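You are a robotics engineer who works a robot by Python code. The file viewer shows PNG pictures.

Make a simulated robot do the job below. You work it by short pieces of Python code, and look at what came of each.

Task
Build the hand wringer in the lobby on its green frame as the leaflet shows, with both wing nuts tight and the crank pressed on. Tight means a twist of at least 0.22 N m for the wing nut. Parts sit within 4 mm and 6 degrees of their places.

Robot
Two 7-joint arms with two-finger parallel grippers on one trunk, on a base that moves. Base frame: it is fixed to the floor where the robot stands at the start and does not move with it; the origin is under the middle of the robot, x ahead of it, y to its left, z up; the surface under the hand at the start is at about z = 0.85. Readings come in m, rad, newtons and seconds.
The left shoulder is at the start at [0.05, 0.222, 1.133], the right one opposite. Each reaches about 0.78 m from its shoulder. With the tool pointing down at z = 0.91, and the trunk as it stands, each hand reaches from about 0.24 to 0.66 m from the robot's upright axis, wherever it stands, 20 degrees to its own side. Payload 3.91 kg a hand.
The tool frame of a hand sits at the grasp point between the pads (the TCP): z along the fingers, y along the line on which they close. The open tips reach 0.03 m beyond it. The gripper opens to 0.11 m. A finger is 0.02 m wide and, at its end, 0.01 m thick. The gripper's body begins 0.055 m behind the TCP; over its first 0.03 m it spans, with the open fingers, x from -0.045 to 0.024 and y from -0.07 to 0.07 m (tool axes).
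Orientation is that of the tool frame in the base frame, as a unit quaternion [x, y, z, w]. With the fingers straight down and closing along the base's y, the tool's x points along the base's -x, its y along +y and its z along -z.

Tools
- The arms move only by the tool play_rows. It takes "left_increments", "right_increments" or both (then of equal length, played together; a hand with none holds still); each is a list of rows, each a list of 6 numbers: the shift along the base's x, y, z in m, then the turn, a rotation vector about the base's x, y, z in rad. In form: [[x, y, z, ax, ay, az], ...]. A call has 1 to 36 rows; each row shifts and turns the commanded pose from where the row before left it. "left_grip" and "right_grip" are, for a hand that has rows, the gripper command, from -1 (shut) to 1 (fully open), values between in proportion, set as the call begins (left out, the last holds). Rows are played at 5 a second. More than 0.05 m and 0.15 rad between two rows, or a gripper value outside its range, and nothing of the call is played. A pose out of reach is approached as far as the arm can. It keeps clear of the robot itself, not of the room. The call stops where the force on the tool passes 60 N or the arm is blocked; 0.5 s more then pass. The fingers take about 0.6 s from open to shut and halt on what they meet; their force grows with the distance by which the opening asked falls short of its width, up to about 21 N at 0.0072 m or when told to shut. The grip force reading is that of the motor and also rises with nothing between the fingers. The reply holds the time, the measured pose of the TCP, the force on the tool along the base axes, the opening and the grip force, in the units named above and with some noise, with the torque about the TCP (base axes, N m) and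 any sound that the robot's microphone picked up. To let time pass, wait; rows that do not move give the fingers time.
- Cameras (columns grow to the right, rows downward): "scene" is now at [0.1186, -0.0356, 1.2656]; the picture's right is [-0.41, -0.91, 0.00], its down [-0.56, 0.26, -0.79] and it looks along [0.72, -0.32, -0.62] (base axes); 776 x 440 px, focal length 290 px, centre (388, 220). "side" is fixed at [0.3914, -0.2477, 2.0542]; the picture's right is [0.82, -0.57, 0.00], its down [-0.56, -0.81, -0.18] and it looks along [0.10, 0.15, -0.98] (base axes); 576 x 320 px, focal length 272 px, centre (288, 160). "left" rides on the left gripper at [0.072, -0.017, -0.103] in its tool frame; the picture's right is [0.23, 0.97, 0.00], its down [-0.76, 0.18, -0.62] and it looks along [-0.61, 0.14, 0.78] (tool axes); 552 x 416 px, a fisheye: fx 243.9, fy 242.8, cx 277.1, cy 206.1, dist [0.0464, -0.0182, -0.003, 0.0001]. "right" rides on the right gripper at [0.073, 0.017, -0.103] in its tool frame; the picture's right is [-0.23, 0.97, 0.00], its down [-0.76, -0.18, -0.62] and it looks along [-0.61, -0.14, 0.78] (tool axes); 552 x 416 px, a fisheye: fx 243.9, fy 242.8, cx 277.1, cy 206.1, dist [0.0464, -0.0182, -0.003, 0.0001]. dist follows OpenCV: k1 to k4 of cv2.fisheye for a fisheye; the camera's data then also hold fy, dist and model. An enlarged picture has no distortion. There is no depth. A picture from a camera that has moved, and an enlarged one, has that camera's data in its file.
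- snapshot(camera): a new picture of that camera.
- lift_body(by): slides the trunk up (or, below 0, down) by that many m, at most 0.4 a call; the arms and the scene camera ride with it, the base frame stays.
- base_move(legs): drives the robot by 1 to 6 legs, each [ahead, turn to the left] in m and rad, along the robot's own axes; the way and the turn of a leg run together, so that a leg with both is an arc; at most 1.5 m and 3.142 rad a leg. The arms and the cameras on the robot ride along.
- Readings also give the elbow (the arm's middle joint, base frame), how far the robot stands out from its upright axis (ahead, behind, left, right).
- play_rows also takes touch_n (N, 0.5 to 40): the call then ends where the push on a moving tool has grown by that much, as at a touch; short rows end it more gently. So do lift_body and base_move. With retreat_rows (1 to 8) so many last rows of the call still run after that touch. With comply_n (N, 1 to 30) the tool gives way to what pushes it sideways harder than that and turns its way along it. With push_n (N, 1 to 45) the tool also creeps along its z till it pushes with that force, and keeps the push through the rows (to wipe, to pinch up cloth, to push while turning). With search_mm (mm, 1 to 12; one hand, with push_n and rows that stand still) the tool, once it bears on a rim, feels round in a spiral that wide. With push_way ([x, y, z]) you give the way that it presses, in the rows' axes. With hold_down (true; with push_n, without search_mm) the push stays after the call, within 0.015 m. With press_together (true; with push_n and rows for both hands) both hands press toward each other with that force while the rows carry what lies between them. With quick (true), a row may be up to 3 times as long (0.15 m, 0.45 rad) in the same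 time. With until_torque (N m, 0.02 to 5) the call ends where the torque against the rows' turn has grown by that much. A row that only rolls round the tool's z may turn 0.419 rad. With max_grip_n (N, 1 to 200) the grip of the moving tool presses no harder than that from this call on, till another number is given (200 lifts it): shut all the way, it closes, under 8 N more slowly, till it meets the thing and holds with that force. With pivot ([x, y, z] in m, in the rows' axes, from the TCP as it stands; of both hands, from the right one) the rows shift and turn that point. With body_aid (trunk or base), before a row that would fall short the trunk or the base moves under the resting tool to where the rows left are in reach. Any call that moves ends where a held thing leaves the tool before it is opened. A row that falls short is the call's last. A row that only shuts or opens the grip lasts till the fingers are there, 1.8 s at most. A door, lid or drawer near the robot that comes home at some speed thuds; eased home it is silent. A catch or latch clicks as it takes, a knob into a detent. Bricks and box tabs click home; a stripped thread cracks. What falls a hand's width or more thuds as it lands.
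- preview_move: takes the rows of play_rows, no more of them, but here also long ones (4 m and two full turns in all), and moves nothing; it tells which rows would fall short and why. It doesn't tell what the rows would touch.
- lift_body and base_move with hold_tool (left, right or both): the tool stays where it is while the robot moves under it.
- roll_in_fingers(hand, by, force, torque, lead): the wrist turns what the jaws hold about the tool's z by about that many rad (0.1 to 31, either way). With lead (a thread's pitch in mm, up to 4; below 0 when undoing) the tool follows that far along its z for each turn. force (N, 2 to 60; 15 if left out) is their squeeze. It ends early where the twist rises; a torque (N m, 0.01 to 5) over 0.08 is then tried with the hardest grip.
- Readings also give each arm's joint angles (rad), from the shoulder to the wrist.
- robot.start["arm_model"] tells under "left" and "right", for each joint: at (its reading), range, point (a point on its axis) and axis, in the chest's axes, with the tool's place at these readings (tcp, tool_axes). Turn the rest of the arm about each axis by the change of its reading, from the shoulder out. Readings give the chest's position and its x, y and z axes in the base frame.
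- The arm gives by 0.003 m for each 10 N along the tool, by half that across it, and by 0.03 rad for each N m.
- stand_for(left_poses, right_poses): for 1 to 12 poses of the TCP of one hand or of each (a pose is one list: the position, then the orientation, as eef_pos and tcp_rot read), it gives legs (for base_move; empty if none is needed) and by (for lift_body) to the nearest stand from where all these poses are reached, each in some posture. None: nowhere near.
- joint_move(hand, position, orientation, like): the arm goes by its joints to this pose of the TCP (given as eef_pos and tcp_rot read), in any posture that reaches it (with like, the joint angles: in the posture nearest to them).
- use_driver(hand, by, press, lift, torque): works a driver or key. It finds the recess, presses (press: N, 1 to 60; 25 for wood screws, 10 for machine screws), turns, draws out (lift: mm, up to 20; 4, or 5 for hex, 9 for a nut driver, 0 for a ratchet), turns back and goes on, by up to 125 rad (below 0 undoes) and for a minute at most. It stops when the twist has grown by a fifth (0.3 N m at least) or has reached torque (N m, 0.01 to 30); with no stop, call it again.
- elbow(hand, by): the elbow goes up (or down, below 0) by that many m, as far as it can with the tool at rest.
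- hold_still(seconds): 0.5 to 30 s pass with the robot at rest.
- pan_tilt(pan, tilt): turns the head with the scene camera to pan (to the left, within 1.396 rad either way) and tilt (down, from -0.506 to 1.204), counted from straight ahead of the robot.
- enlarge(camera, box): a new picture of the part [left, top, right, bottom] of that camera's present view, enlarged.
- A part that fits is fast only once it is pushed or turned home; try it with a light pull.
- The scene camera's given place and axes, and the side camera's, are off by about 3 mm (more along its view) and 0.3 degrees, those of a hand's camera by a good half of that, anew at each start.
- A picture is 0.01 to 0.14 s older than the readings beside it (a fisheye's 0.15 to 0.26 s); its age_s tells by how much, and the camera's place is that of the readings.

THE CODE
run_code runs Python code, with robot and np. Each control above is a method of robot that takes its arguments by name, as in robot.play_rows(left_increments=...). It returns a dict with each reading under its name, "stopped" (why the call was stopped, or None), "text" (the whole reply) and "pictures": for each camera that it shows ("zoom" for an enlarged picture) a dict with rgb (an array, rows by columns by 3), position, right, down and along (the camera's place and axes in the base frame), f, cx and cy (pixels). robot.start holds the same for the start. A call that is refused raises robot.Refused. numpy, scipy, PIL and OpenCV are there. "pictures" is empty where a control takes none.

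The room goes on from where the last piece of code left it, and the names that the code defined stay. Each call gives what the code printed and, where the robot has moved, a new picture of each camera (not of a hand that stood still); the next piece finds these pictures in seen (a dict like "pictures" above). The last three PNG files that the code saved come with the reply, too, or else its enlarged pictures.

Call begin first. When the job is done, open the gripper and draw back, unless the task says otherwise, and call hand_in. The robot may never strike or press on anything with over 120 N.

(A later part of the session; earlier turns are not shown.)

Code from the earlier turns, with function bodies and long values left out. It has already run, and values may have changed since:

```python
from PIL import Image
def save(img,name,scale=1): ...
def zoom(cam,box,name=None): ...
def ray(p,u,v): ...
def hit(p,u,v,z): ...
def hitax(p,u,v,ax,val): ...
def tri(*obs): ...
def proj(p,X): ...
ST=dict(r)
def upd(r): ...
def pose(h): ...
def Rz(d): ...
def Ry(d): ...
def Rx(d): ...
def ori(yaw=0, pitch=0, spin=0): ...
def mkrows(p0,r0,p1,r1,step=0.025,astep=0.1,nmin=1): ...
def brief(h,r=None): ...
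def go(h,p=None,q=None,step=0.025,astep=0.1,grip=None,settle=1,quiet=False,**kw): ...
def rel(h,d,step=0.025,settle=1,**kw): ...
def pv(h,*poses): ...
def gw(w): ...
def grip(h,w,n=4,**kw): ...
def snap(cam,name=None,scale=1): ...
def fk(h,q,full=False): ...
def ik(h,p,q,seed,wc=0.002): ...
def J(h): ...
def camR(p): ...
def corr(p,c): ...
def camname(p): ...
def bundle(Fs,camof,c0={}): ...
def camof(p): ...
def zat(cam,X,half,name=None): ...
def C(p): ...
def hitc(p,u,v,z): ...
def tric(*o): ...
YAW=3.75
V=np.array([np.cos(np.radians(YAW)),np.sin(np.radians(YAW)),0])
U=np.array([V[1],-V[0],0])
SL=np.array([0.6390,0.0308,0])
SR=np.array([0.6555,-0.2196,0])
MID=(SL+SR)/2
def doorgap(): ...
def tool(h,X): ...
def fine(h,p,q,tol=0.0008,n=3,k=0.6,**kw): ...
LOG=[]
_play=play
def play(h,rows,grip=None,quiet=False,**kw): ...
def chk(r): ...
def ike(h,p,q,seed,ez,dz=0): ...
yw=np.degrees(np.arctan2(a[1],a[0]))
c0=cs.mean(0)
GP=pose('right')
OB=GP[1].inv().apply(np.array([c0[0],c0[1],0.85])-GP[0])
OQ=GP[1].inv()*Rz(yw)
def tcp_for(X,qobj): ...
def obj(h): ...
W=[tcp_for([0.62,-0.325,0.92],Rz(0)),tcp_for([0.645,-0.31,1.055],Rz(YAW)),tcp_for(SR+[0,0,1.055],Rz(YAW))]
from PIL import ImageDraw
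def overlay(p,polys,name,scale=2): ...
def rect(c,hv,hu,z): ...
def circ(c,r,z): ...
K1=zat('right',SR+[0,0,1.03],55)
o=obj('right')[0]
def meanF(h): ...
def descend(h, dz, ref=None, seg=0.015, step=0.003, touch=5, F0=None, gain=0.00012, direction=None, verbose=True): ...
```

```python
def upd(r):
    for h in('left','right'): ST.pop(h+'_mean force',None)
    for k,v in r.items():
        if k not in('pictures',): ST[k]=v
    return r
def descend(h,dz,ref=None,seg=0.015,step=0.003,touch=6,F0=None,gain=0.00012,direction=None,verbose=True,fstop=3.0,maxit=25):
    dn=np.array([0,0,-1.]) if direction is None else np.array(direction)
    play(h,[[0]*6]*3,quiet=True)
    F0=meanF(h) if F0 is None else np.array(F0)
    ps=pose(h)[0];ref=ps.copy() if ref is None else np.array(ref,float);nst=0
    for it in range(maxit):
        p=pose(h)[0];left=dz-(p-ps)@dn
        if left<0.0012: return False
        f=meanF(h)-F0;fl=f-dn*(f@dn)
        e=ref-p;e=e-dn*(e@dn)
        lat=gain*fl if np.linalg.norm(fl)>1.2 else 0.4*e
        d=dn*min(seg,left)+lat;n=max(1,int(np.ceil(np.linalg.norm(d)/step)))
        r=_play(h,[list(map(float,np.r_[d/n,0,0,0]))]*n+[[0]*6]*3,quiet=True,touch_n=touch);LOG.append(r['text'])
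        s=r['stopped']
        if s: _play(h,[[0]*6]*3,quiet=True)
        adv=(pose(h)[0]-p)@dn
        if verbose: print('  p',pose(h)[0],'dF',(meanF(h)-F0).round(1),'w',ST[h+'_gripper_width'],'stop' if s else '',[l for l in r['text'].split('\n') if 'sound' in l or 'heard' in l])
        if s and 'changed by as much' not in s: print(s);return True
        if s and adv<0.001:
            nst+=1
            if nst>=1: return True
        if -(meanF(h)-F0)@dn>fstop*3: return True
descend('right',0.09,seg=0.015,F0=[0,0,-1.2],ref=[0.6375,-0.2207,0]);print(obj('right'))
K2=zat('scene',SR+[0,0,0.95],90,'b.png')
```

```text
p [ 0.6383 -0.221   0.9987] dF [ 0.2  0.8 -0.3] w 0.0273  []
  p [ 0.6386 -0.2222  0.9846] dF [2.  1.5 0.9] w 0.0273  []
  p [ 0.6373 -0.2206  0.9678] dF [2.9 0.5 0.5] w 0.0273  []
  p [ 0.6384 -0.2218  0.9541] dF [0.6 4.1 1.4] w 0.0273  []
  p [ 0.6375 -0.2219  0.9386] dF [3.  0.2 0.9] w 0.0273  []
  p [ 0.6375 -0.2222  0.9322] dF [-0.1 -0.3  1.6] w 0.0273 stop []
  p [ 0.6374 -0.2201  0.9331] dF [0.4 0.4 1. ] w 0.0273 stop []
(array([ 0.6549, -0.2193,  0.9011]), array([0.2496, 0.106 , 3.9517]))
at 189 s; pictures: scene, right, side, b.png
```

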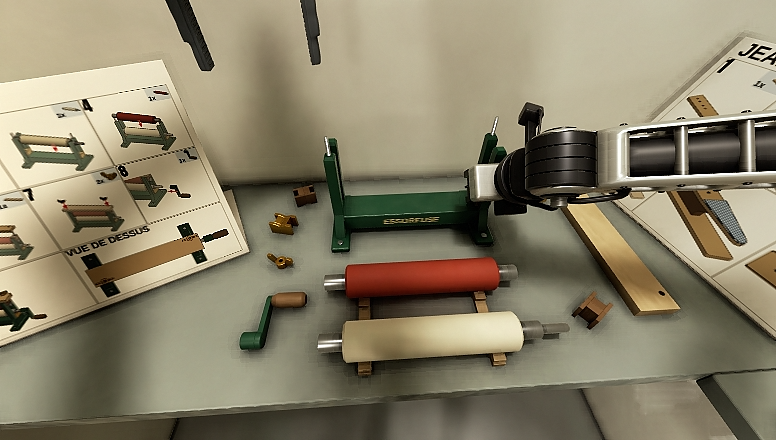

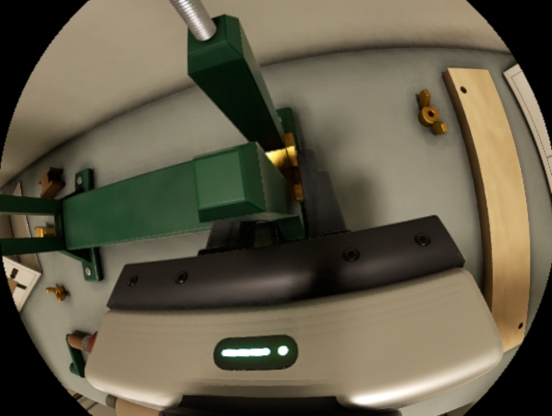

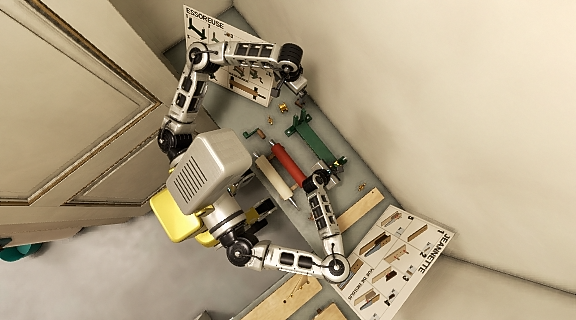

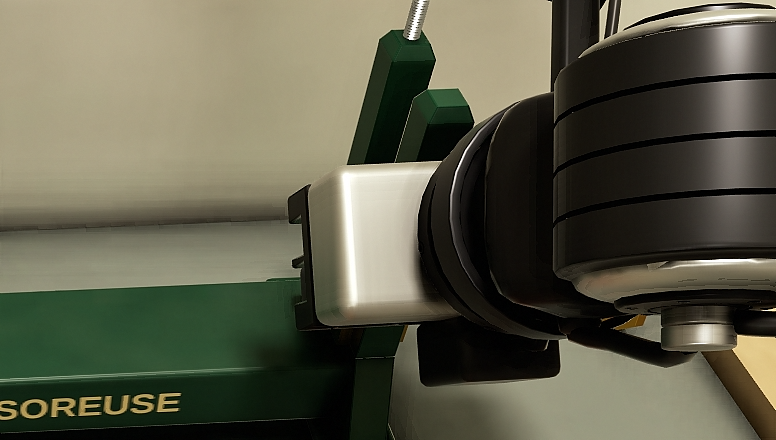

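```python
grip('right',0.045,n=4)
b2=-pose('right')[1].as_matrix()[:,2]
chk(rel('right',b2*0.075+[0,0,0.01],step=0.012,touch_n=8))
chk(go('right',[0.58,-0.30,1.06],ori(0,20,180),settle=1))
K2=zat('scene',SR+[0,0,0.92],50,'b.png')
```

```text
right t 189.9 p [ 0.6374 -0.2201  0.9331] z [ 0.667  0.051 -0.743] y [ 0.075 -0.997 -0.001] F [ 0.3 -0.7 -1.1] T [0.02 0.02 0.03] w 0.0453 g 0.0 elb [ 0.41 -0.48  1.16] STOP: None
right t 193.7 p [ 0.5869 -0.2258  0.9971] z [ 0.667  0.051 -0.743] y [ 0.075 -0.997 -0.001] F [-0.1  0.4 -0.5] T [ 0.02 -0.02  0.  ] w 0.0453 g 0.0 elb [ 0.37 -0.51  1.18] STOP: None
right t 195.0 p [ 0.5806 -0.3     1.0612] z [ 0.344  0.005 -0.939] y [-0.003 -1.    -0.007] F [0.1 0.8 0.5] T [0. 0. 0.] w 0.0453 g 0.0 elb [ 0.34 -0.52  1.21] STOP: None
at 195 s; pictures: scene, right, side, b.png
```

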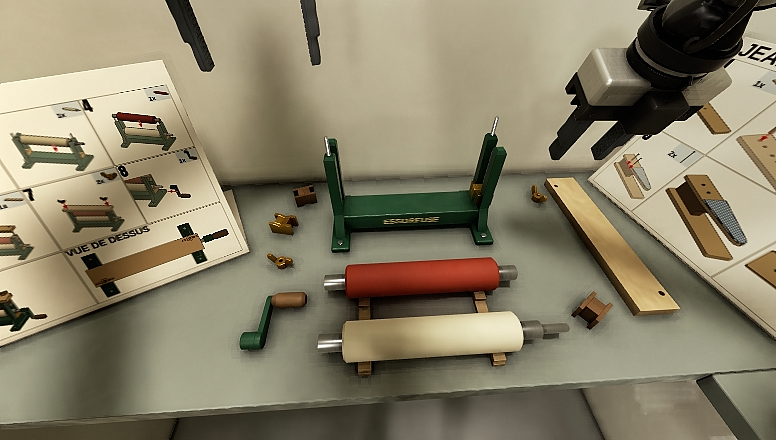

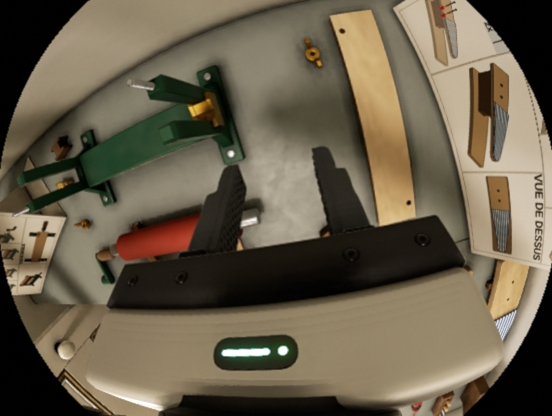

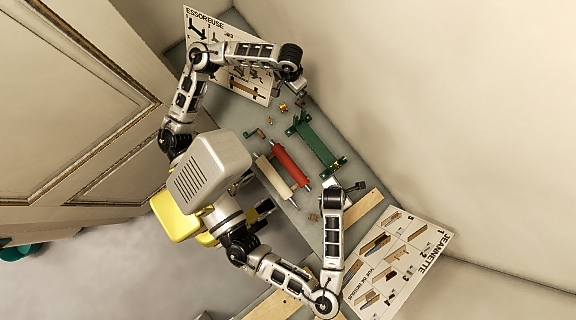

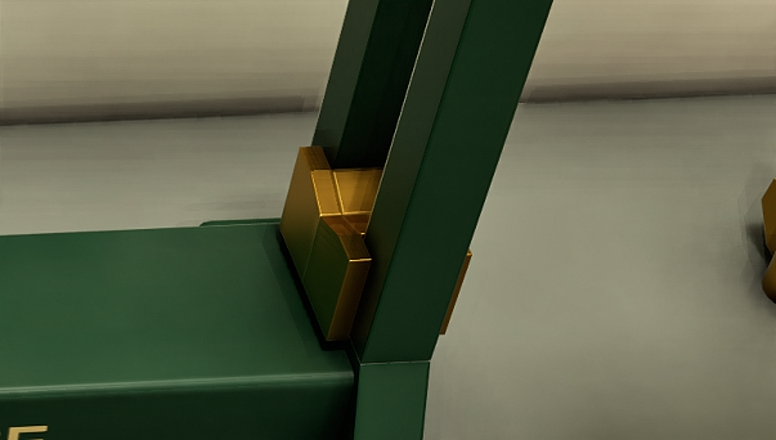

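```python
bL=np.array([0.6276,0.1345,0.854])
qL=ori(80,-10);bb=-qL.as_matrix()[:,2]
tpL=bL+0.03*bb+np.array([np.cos(np.radians(80)),np.sin(np.radians(80)),0])*(-0.002)
pv('left',(tpL+[0,0,0.2],qL),(tpL,qL))
chk(go('left',[0.63,0.11,1.12],ori(80,0),astep=0.12,grip=gw(0.05),settle=0));print(doorgap())
chk(go('left',tpL+[0,0,0.16],qL,astep=0.1,settle=0));print(doorgap())
chk(go('left',tpL+[0,0,0.07],qL,step=0.015,settle=3,touch_n=5));print(doorgap())
K1=zat('left',[0.6276,0.1345,0.87],50,'a.png')
K2=zat('scene',[0.63,0.14,1.0],130,'b.png')
```

```text
every row is in reach
left t 197.6 p [0.63   0.1108 1.1213] z [ 0.001 -0.002 -1.   ] y [-0.985  0.173 -0.002] F [ 0.2 -0.5 -0.6] T [ 0.   -0.03  0.01] w 0.0497 g 0.1 elb [0.42 0.31 1.26] STOP: None
0.13
left t 198.9 p [0.6274 0.1366 1.0427] z [-0.031 -0.164 -0.986] y [-0.984  0.175  0.002] F [ 0.1 -0.3 -0.6] T [-0.04 -0.01 -0.03] w 0.0497 g 0.0 elb [0.42 0.35 1.22] STOP: None
0.095
left t 203.2 p [0.6285 0.1394 0.9542] z [-0.032 -0.173 -0.984] y [-0.985  0.17   0.002] F [-0.1  0.4  0. ] T [0.03 0.03 0.01] w 0.0497 g 0.0 elb [0.42 0.36 1.18] STOP: None
0.096
at 203 s; pictures: scene, left, side, a.png, b.png
```

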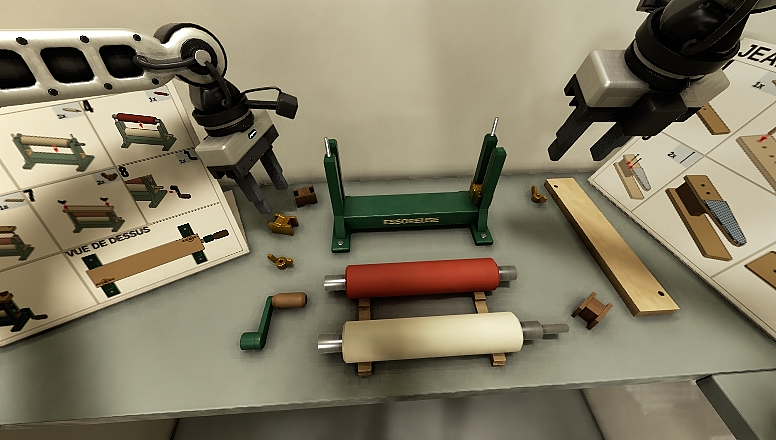

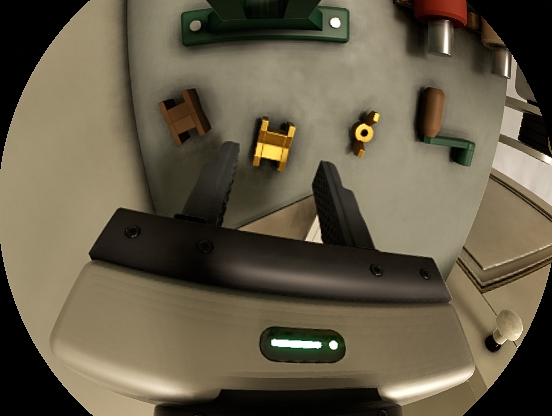

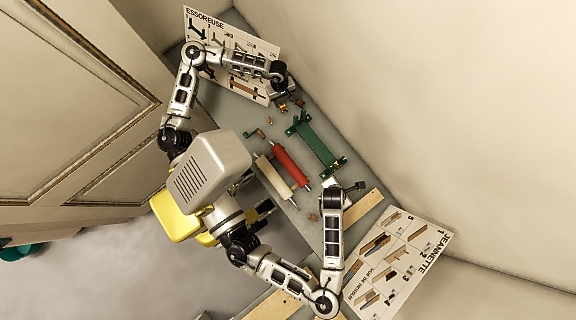

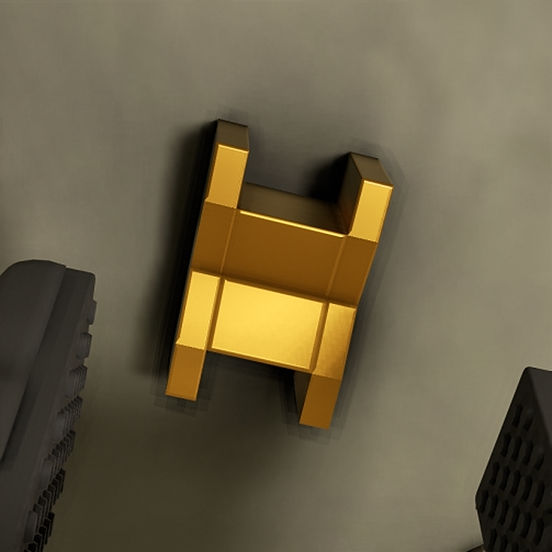

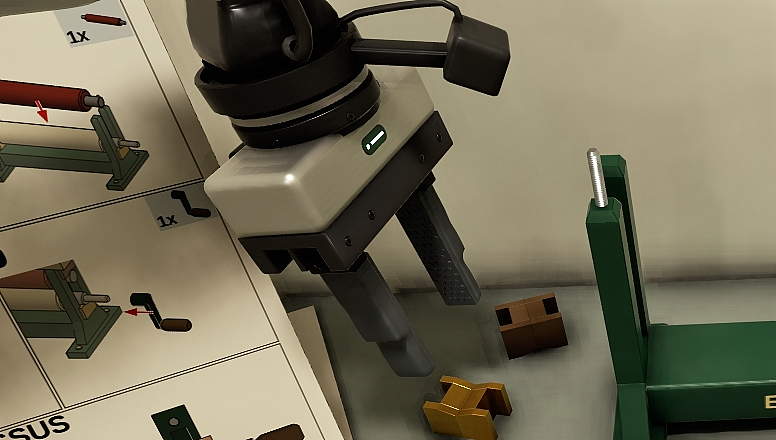

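```python
cs=np.array([hitc(K1,u,v,.8735) for u,v in [(217,145),(394,186),(331,429),(165,395)]]);print(cs,cs.mean(0))
a=cs[3]-cs[0]+cs[2]-cs[1];yw=np.degrees(np.arctan2(a[1],a[0]));print(yw)
print('cam edge',hitax(C(K2),509,45,0,0.635),hitax(C(K2),498,95,0,0.62))
c0=cs.mean(0);ax=np.array([np.cos(np.radians(yw)),np.sin(np.radians(yw)),0])
qL=ori(yw,-10);bb=-qL.as_matrix()[:,2]
tpL=np.array([c0[0],c0[1],0.8545])-0.002*ax+0.03*bb
chk(go('left',tpL+[0,0,0.012],qL,step=0.005,settle=2,touch_n=3))
fine('left',tpL,qL,n=2,touch_n=3);print(doorgap())
K2=zat('scene',[0.63,0.14,0.96],130,'b.png')
```

```text
[[0.638  0.1135 0.8735]
 [0.6118 0.118  0.8735]
 [0.6185 0.1563 0.8735]
 [0.6454 0.1516 0.8735]] [0.6284 0.1348 0.8735]
79.55774355388438
cam edge [0.635  0.0614 1.0827] [0.62   0.0665 1.0674]
left t 206.2 p [0.6288 0.1375 0.895 ] z [-0.034 -0.171 -0.985] y [-0.983  0.181  0.002] F [ 0.1 -0.1  0.6] T [ 0.02 -0.01  0.  ] w 0.0497 g 0.0 elb [0.43 0.36 1.15] STOP: None
left t 208.4 p [0.6282 0.1373 0.8854] z [-0.033 -0.173 -0.984] y [-0.983  0.181  0.001] F [-1.1 -0.4  0.5] T [-0.04  0.04  0.01] w 0.0497 g 0.0 elb [0.43 0.36 1.15] STOP: None
0.1
at 208 s; pictures: scene, left, side, b.png
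```

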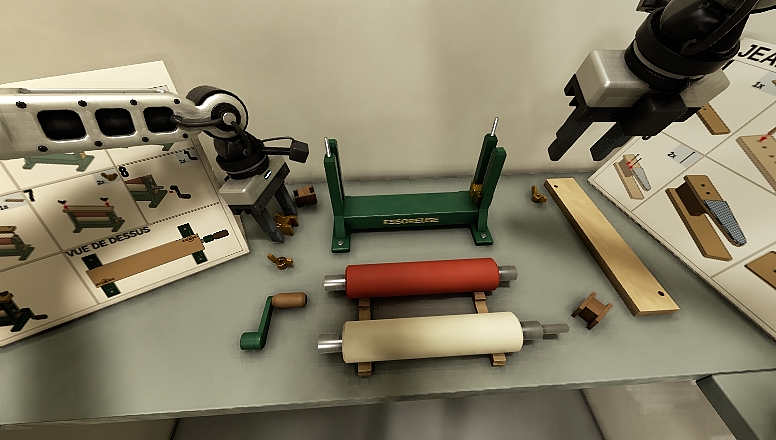

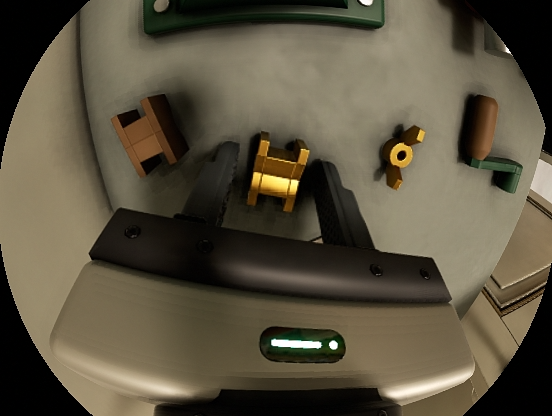

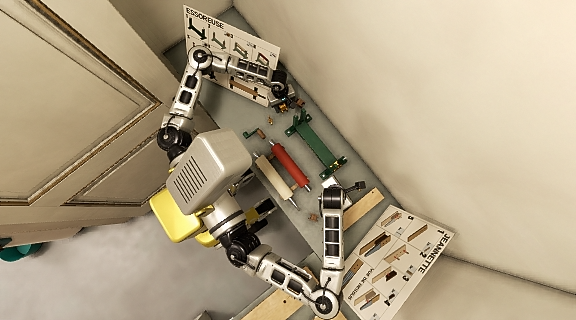

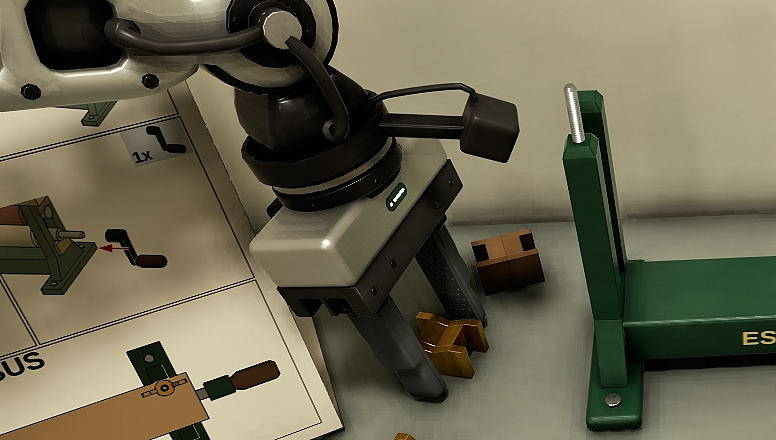

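```python
grip('left',0,n=6)
GP=pose('left');OB=GP[1].inv().apply(np.array([c0[0],c0[1],0.85])-GP[0]); OQ=GP[1].inv()*Rz(yw)
chk(rel('left',[0,0,0.01],step=0.005,settle=3))
K1=zat('left',pose('left')[0]-0.025*bb,70,'a.png')
upd(robot.hold_still(seconds=4));brief('left')
K2=zat('left',pose('left')[0]-0.025*bb,70,'b.png')
W=[tcp_for([0.628,0.13,1.065],Rz(yw)),tcp_for([0.62,0.0,1.065],Rz(110)),tcp_for([0.62,-0.085,1.04],Rz(150)),tcp_for(MID+[0,0,1.0],Rz(180+YAW)),tcp_for(MID+[0,0,0.896],Rz(180+YAW))]
pv('left',*W)
```

```text
left t 210.1 p [0.6297 0.1379 0.8837] z [-0.033 -0.173 -0.984] y [-0.983  0.181  0.001] F [ 0.4 -0.7  0. ] T [ 0.03  0.   -0.04] w 0.0273 g 21.1 elb [0.43 0.36 1.15] STOP: None
left t 211.1 p [0.6278 0.1393 0.8936] z [-0.033 -0.173 -0.984] y [-0.983  0.181  0.001] F [ 0.9  0.3 -1.2] T [ 0.01 -0.01 -0.02] w 0.0273 g 20.5 elb [0.43 0.36 1.15] STOP: None
left t 215.1 p [0.6279 0.1392 0.8935] z [-0.033 -0.173 -0.984] y [-0.983  0.181  0.001] F [ 0.5  0.1 -2. ] T [ 0.   -0.03 -0.02] w 0.0273 g 20.8 elb [0.43 0.36 1.16] STOP: None
every row is in reach
at 215 s; pictures: scene, left, side, a.png, b.png
```

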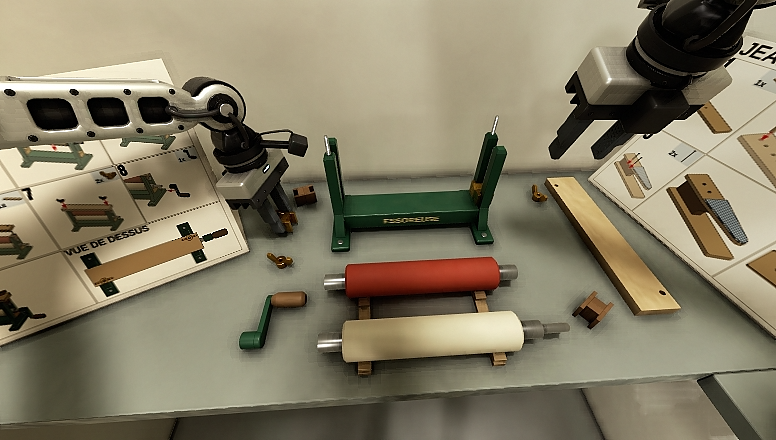

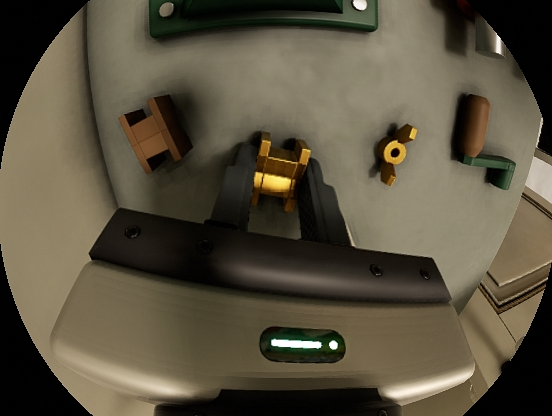

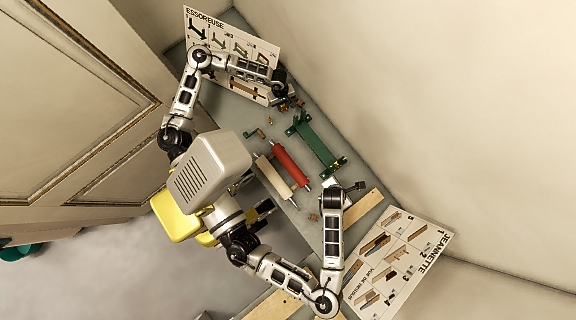

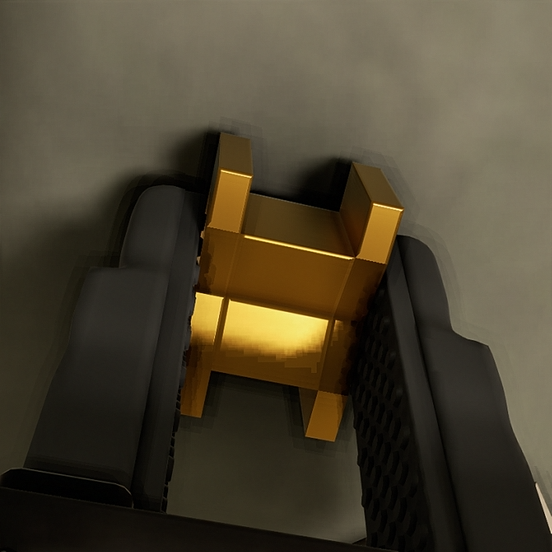

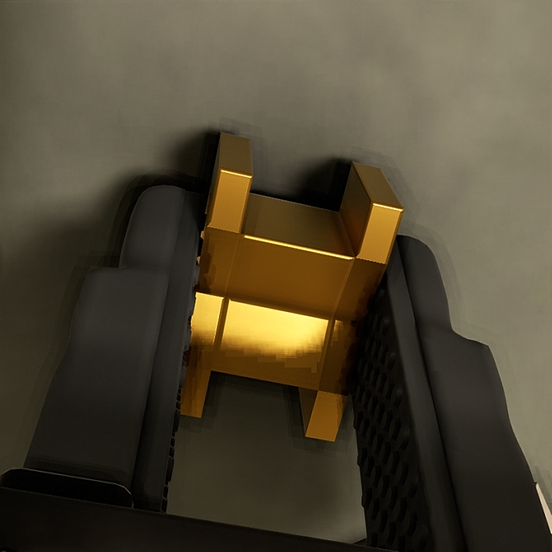

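```python
chk(go('right',[0.57,-0.35,1.08],ori(0,20,180),settle=0))
for p,q in W[:4]: chk(go('left',p,q,step=0.012,astep=0.06,settle=0));print(doorgap())
chk(go('left',*tcp_for(MID+[0,0,0.905],Rz(180+YAW)),step=0.01,settle=2))
fine('left',*tcp_for(MID+[0,0,0.903],Rz(180+YAW)),n=2);print(obj('left'))
rel('left',[0,0,-0.014],step=0.002,touch_n=3);print(obj('left'))
```

```text
right t 216.2 p [ 0.5701 -0.3479  1.0777] z [ 0.339 -0.004 -0.941] y [-0.003 -1.     0.004] F [ 0.  -0.5 -0.4] T [ 0.02  0.01 -0.01] w 0.0453 g 0.1 elb [ 0.3  -0.54  1.19] STOP: None
left t 220.2 p [0.6291 0.132  1.098 ] z [-0.033 -0.173 -0.984] y [-0.983  0.181  0.001] F [-0.9 -0.9 -1.8] T [ 0.   -0.03  0.01] w 0.0273 g 20.7 elb [0.41 0.35 1.24] STOP: None
0.099
left t 222.8 p [0.6198 0.0044 1.0978] z [ 0.057 -0.162 -0.985] y [-0.941 -0.338  0.001] F [ 0.4 -0.5 -1.1] T [ 0.    0.   -0.01] w 0.0273 g 20.9 elb [0.44 0.27 1.27] STOP: None
0.165
left t 225.6 p [ 0.6179 -0.0845  1.0752] z [ 0.153 -0.089 -0.984] y [-0.502 -0.865 -0.   ] F [-0.6  0.5 -1.3] T [0.03 0.05 0.02] w 0.0273 g 21.4 elb [0.44 0.18 1.29] STOP: None
0.22
left t 228.1 p [ 0.6428 -0.0931  1.0349] z [ 0.177  0.012 -0.984] y [ 0.064 -0.998 -0.   ] F [ 0.6  0.5 -2.2] T [0.   0.03 0.  ] w 0.0273 g 20.8 elb [0.45 0.14 1.28] STOP: None
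0.237
left t 230.7 p [ 0.6461 -0.0942  0.9375] z [ 0.177  0.01  -0.984] y [ 0.064 -0.998  0.002] F [-0.8  0.1 -0.5] T [-0.01  0.01  0.02] w 0.0273 g 21.1 elb [0.47 0.13 1.24] STOP: None
left t 232.5 p [ 0.6449 -0.0936  0.9371] z [ 0.171  0.012 -0.985] y [ 0.072 -0.997  0.   ] F [-0.2  0.1 -1.6] T [-0.01  0.02 -0.04] w 0.0273 g 21.1 elb [0.47 0.13 1.23] STOP: None
(array([ 0.648 , -0.0941,  0.9034]), array([  -0.0422,   -0.2442, -175.8654]))
left t 234.1 p [ 0.6448 -0.0936  0.9309] z [ 0.173  0.012 -0.985] y [ 0.072 -0.997  0.   ] F [-0.8  0.1  1. ] T [-0.04 -0.03 -0.01] w 0.0273 g 20.6 elb [0.47 0.13 1.24] STOP: stopped in row 5 (left hand): the force on the tool changed by as much as was asked; the commanded pose now lies on the row's line, as far along as the tool got
(array([ 0.648 , -0.0941,  0.8972]), array([  -0.0381,   -0.1302, -175.8658]))
at 234 s; pictures: scene, right, left, side
```

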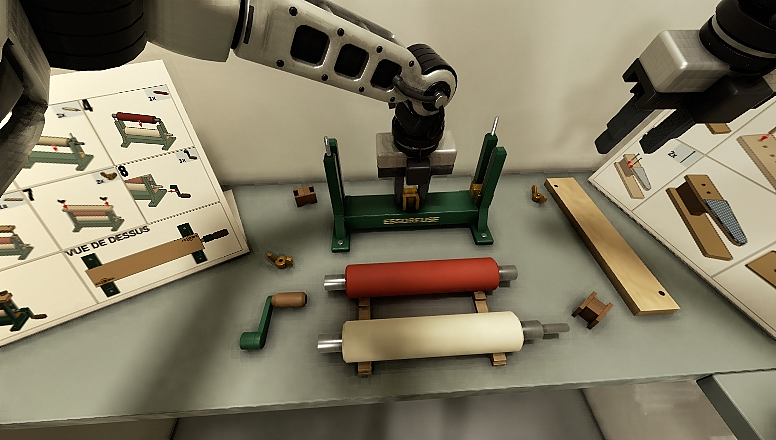

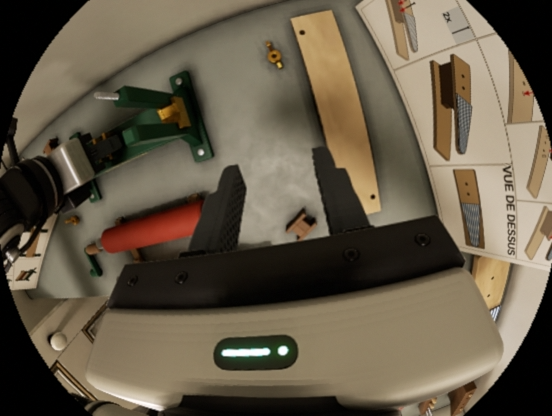

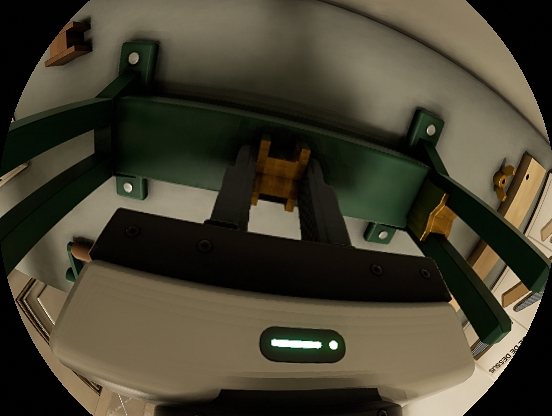

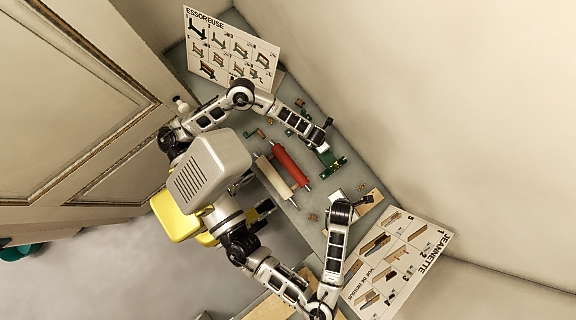

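```python
cB=obj('left')[0];ywB=obj('left')[1][2]+180
grip('left',0.048,n=4)
TH=45
q2=ori(ywB,TH,180);b2=-q2.as_matrix()[:,2]
tp2=cB+0.003*V+[0,0,0.010]+0.03*b2
def dg(el):
    a=np.array(ST['chest position'][:2])+[0.05,0.222];b=np.array(el[:2]);e=np.array([0.317,0.395])
    t=np.clip((e-a)@(b-a)/((b-a)@(b-a)),0,1);return round(float(np.linalg.norm(a+t*(b-a)-e)),3)
print(J('left'))
for tgt in (tp2,SL+[-0.02,0,1.085],SL+[-0.02,0,0.93]):
    for ez in (1.3,1.23,1.15):
        x,e,el=ike('left',tgt,q2,J('left'),ez);print(x.round(2),round(e,4),el.round(2),dg(el))
pv('left',(tp2,q2),(tp2+[0,0,0.155],q2),(SL+[-0.02,0,1.085],q2),(SL+[-0.02,0,0.93],q2))
```

```text
left t 235.3 p [ 0.6448 -0.0937  0.9309] z [ 0.173  0.012 -0.985] y [ 0.072 -0.997  0.   ] F [-0.2  0.4 -0.4] T [0.02 0.03 0.02] w 0.0483 g 0.1 elb [0.47 0.13 1.23] STOP: None
[ 1.977 -0.072 -2.196  1.292 -1.121  1.063  1.241]
[ 2.32 -0.4  -2.51  1.73 -1.79  0.72  2.3 ] 0.0 [0.41 0.04 1.3 ] 0.257
[ 1.97 -0.07 -2.17  1.73 -2.06  1.17  2.09] 0.0 [0.47 0.13 1.23] 0.241
[ 1.68  0.07 -1.88  1.73 -2.29  1.45  1.89] 0.0 [0.49 0.17 1.15] 0.226
[ 2.3   0.47 -2.01  2.06 -1.84  1.24  1.7 ] 0.0 [0.41 0.29 1.3 ] 0.138
[ 1.99  0.55 -1.68  2.06 -1.99  1.51  1.6 ] 0.0 [0.44 0.31 1.23] 0.138
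[ 1.65  0.53 -1.31  2.06 -2.17  1.78  1.45] 0.0 [0.46 0.3  1.15] 0.15
[ 2.26  0.08 -2.53  2.09 -2.24  0.89  2.36] 0.0 [0.44 0.18 1.3 ] 0.22
[ 1.99  0.36 -2.24  2.09 -2.3   1.18  2.07] 0.0 [0.46 0.26 1.23] 0.177
[ 1.69  0.51 -1.91  2.09 -2.42  1.41  1.84] 0.0 [0.47 0.3  1.15] 0.153
every row is in reach
at 235 s; pictures: scene, left, side
```

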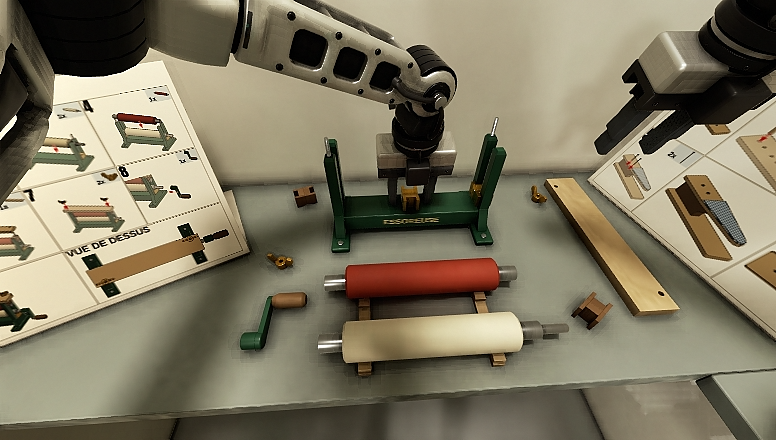

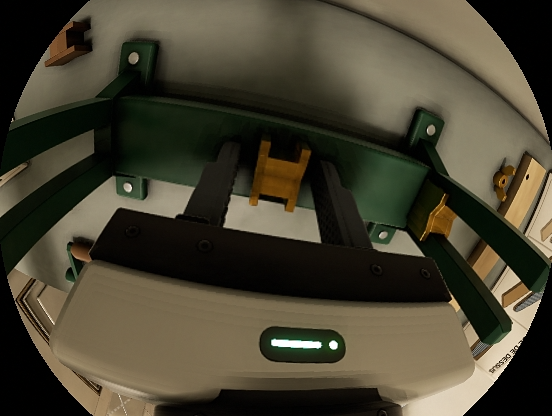

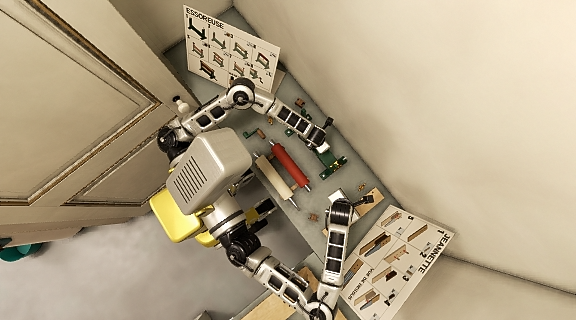

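```python
chk(rel('left',[0,0,0.025],step=0.012,settle=0))
chk(go('left',tp2+[0,0,0.028],q2,astep=0.08,settle=4))
K1=zat('left',cB+[0,0,0.02],60,'a.png')
```

```text
left t 236.4 p [ 0.6454 -0.0949  0.9565] z [ 0.173  0.012 -0.985] y [ 0.072 -0.997  0.   ] F [-0.2  0.7 -0.5] T [-0.02  0.02  0.01] w 0.0483 g 0.0 elb [0.47 0.13 1.24] STOP: None
left t 238.9 p [ 0.6279 -0.094   0.9556] z [ 0.704  0.055 -0.708] y [ 0.073 -0.997 -0.004] F [-0.9  0.1 -1. ] T [-0.01  0.01  0.02] w 0.0483 g 0.0 elb [0.45 0.11 1.27] STOP: None
at 239 s; pictures: scene, left, side, a.png
```

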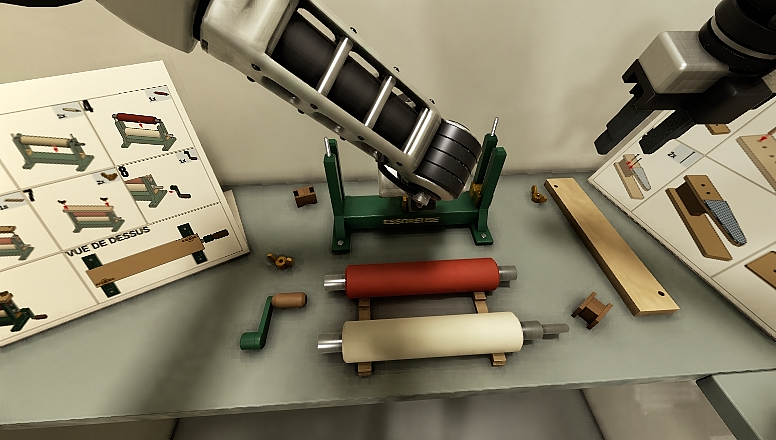

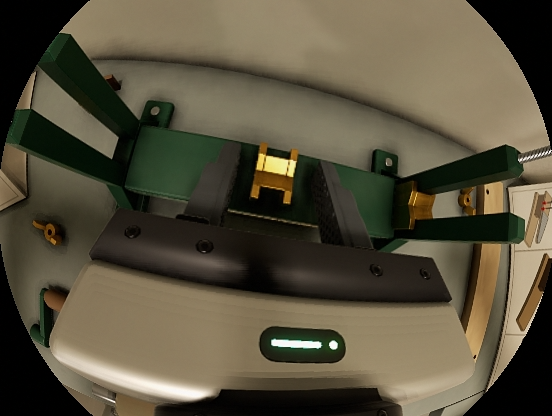

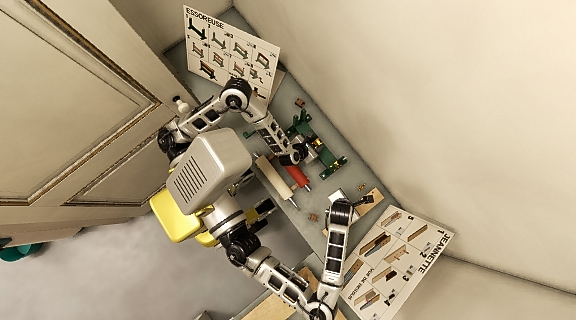

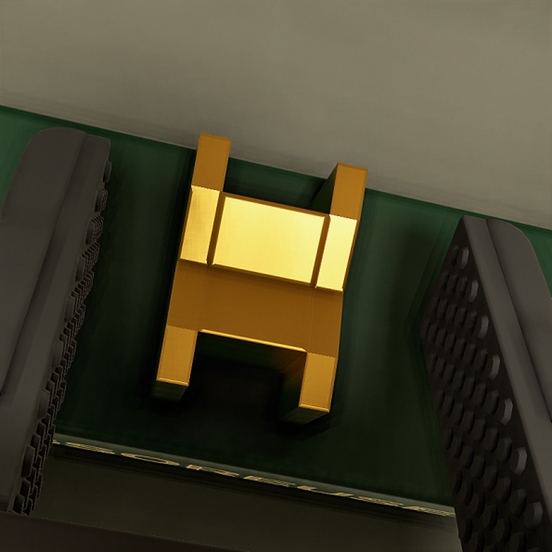

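```python
cs=np.array([hitc(K1,u,v,.9205) for u,v in [(199,134),(367,168),(329,411),(156,379)]]);print(cs,cs.mean(0))
a=cs[0]-cs[3]+cs[1]-cs[2];yw=np.degrees(np.arctan2(a[1],a[0]));print(yw)
c0=cs.mean(0);c0[2]=0.897
q2=ori(yw,TH,180);b2=-q2.as_matrix()[:,2]
tp2=c0+0.005*V+[0,0,0.0095]+0.03*b2
chk(go('left',tp2+[0,0,0.008],q2,step=0.008,settle=2))
fine('left',tp2,q2,n=3,touch_n=4)
grip('left',0,n=6)
GP=pose('left');OB=GP[1].inv().apply(c0-GP[0]); OQ=GP[1].inv()*Rz(yw)
chk(rel('left',[0,0,0.01],step=0.005,settle=3))
K1=zat('left',pose('left')[0]-0.025*b2,70,'a.png')
upd(robot.hold_still(seconds=3));brief('left')
K2=zat('left',pose('left')[0]-0.025*b2,70,'b.png')
print(np.abs(K1['rgb'].astype(int)-K2['rgb']).mean())
```

```text
[[ 0.667  -0.0763  0.9205]
 [ 0.6693 -0.1031  0.9205]
 [ 0.6301 -0.106   0.9205]
 [ 0.6282 -0.0791  0.9205]] [ 0.6486 -0.0911  0.9205]
4.156777577101898
left t 240.0 p [ 0.6339 -0.0923  0.9354] z [ 0.703  0.046 -0.709] y [ 0.071 -0.997  0.006] F [-0.3  0.4  0.3] T [ 0.01 -0.02  0.03] w 0.0483 g 0.1 elb [0.47 0.13 1.25] STOP: None
left t 243.1 p [ 0.6326 -0.093   0.9271] z [ 0.703  0.055 -0.709] y [ 0.073 -0.997 -0.004] F [ 0.  -0.2 -0.6] T [ 0.   -0.02  0.01] w 0.0483 g 0.0 elb [0.47 0.12 1.24] STOP: None
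left t 244.7 p [ 0.6325 -0.0924  0.9275] z [ 0.706  0.05  -0.706] y [ 0.07  -0.998 -0.001] F [0.5 0.3 0.2] T [ 0.04 -0.03 -0.03] w 0.0273 g 20.8 elb [0.47 0.12 1.24] STOP: None
left t 245.8 p [ 0.6332 -0.092   0.9377] z [ 0.703  0.05  -0.709] y [ 0.07  -0.998 -0.001] F [-1.  -1.1 -0.9] T [0.02 0.05 0.03] w 0.0273 g 20.7 elb [0.47 0.13 1.25] STOP: None
left t 248.8 p [ 0.6331 -0.092   0.9375] z [ 0.703  0.05  -0.709] y [ 0.07  -0.998 -0.001] F [-0.1  1.1 -0.4] T [0.03 0.   0.02] w 0.0273 g 20.4 elb [0.47 0.13 1.25] STOP: None
6.705452942309039
at 249 s; pictures: scene, left, side, a.png, b.png
```

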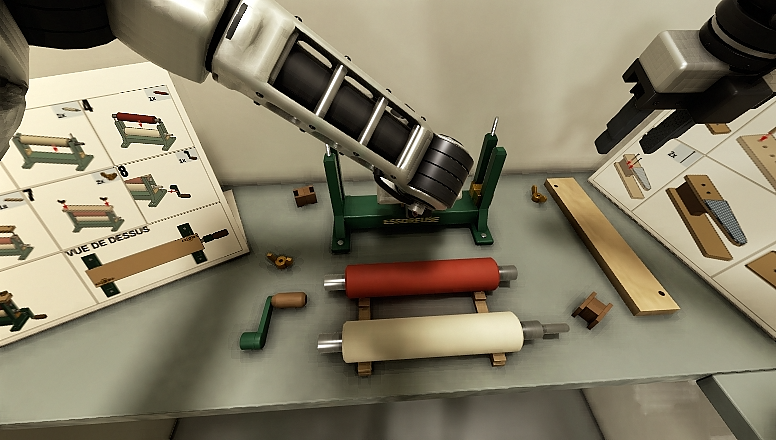

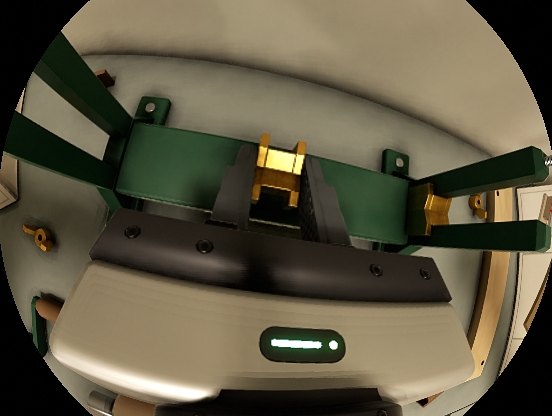

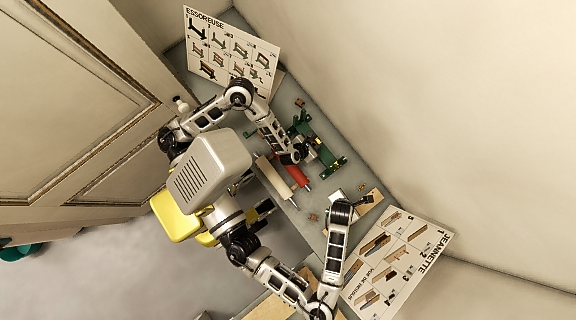

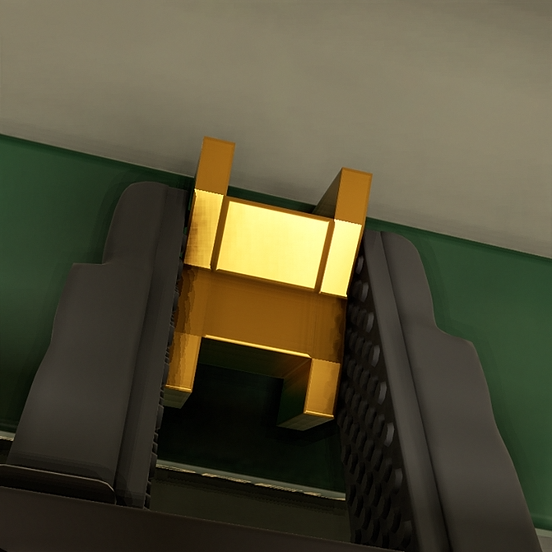

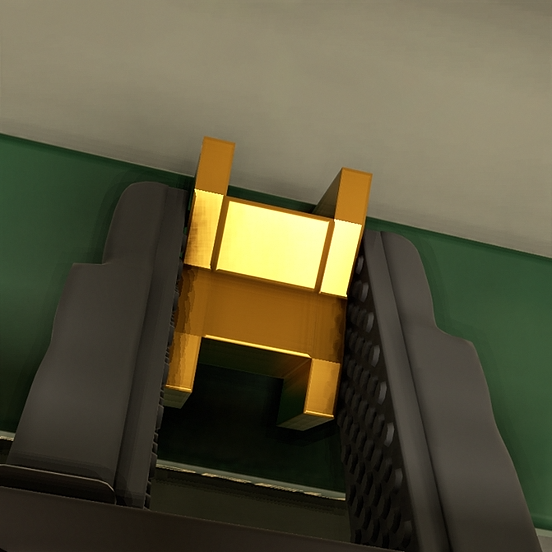

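```python
o=obj('left')[0]
cs=np.array([hitc(K2,u,v,o[2]+.0235) for u,v in [(203,137),(372,173),(333,417),(163,385)]]);print(cs,tool('left',cs.mean(0)-[0,0,.0235]),OB)
OB[1]=0
for X in [MID+[0,0,1.058],SL+[0,0,1.058]]: chk(go('left',*tcp_for(X,Rz(YAW)),step=0.012,astep=0.05,settle=1));print(doorgap())
fine('left',*tcp_for(SL+[0,0,1.05],Rz(YAW)),n=2)
chk(go('left',*tcp_for(SL+[0,0,1.02],Rz(YAW)),step=0.005,touch_n=3,settle=3));print(obj('left'))
K1=zat('left',SL+[0,0,1.03],55)
o=obj('left')[0]
overlay(K1,[(rect(SL-0.02*V,.008,.008,1.009),'red'),(rect(SL+0.02*V,.008,.008,1.009),'red'),(circ(SL-0.02*V,.003,1.043),'red'),(rect(o,.0197,.0136,o[2]+.0235),'cyan'),(rect(o,.0197,.0136,o[2]),'blue')],'a.png')
```

```text
[[ 0.6675 -0.073   0.9304]
 [ 0.6697 -0.1     0.9304]
 [ 0.6304 -0.1024  0.9304]
 [ 0.6287 -0.0762  0.9304]] [-0.0101 -0.0029  0.0331] [-0.0102 -0.0001  0.033 ]
left t 251.9 p [ 0.632  -0.0951  1.0867] z [ 0.709  0.053 -0.703] y [ 0.072 -0.997 -0.002] F [ 0.3  0.6 -1.8] T [-0.02  0.02  0.  ] w 0.0273 g 21.0 elb [0.43 0.16 1.31] STOP: None
0.231
left t 254.6 p [0.6218 0.0289 1.0911] z [ 0.708  0.045 -0.705] y [ 0.06  -0.998 -0.003] F [-0.4  0.  -1.6] T [ 0.02  0.   -0.03] w 0.0273 g 21.3 elb [0.39 0.28 1.32] STOP: None
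0.141
left t 256.4 p [0.6235 0.0301 1.0818] z [ 0.708  0.045 -0.705] y [ 0.062 -0.998 -0.002] F [-0.1  0.  -2. ] T [-0.01  0.03 -0.05] w 0.0273 g 20.9 elb [0.4  0.28 1.32] STOP: None
left t 258.6 p [0.6218 0.0292 1.0484] z [ 0.708  0.045 -0.705] y [ 0.062 -0.998 -0.002] F [ 0.5 -1.5 -0.4] T [0.02 0.05 0.  ] w 0.0273 g 21.3 elb [0.41 0.27 1.31] STOP: None
(array([0.638 , 0.0303, 1.0179]), array([ 0.0662, -0.1078,  3.6882]))
at 259 s; pictures: scene, left, side, a.png
```

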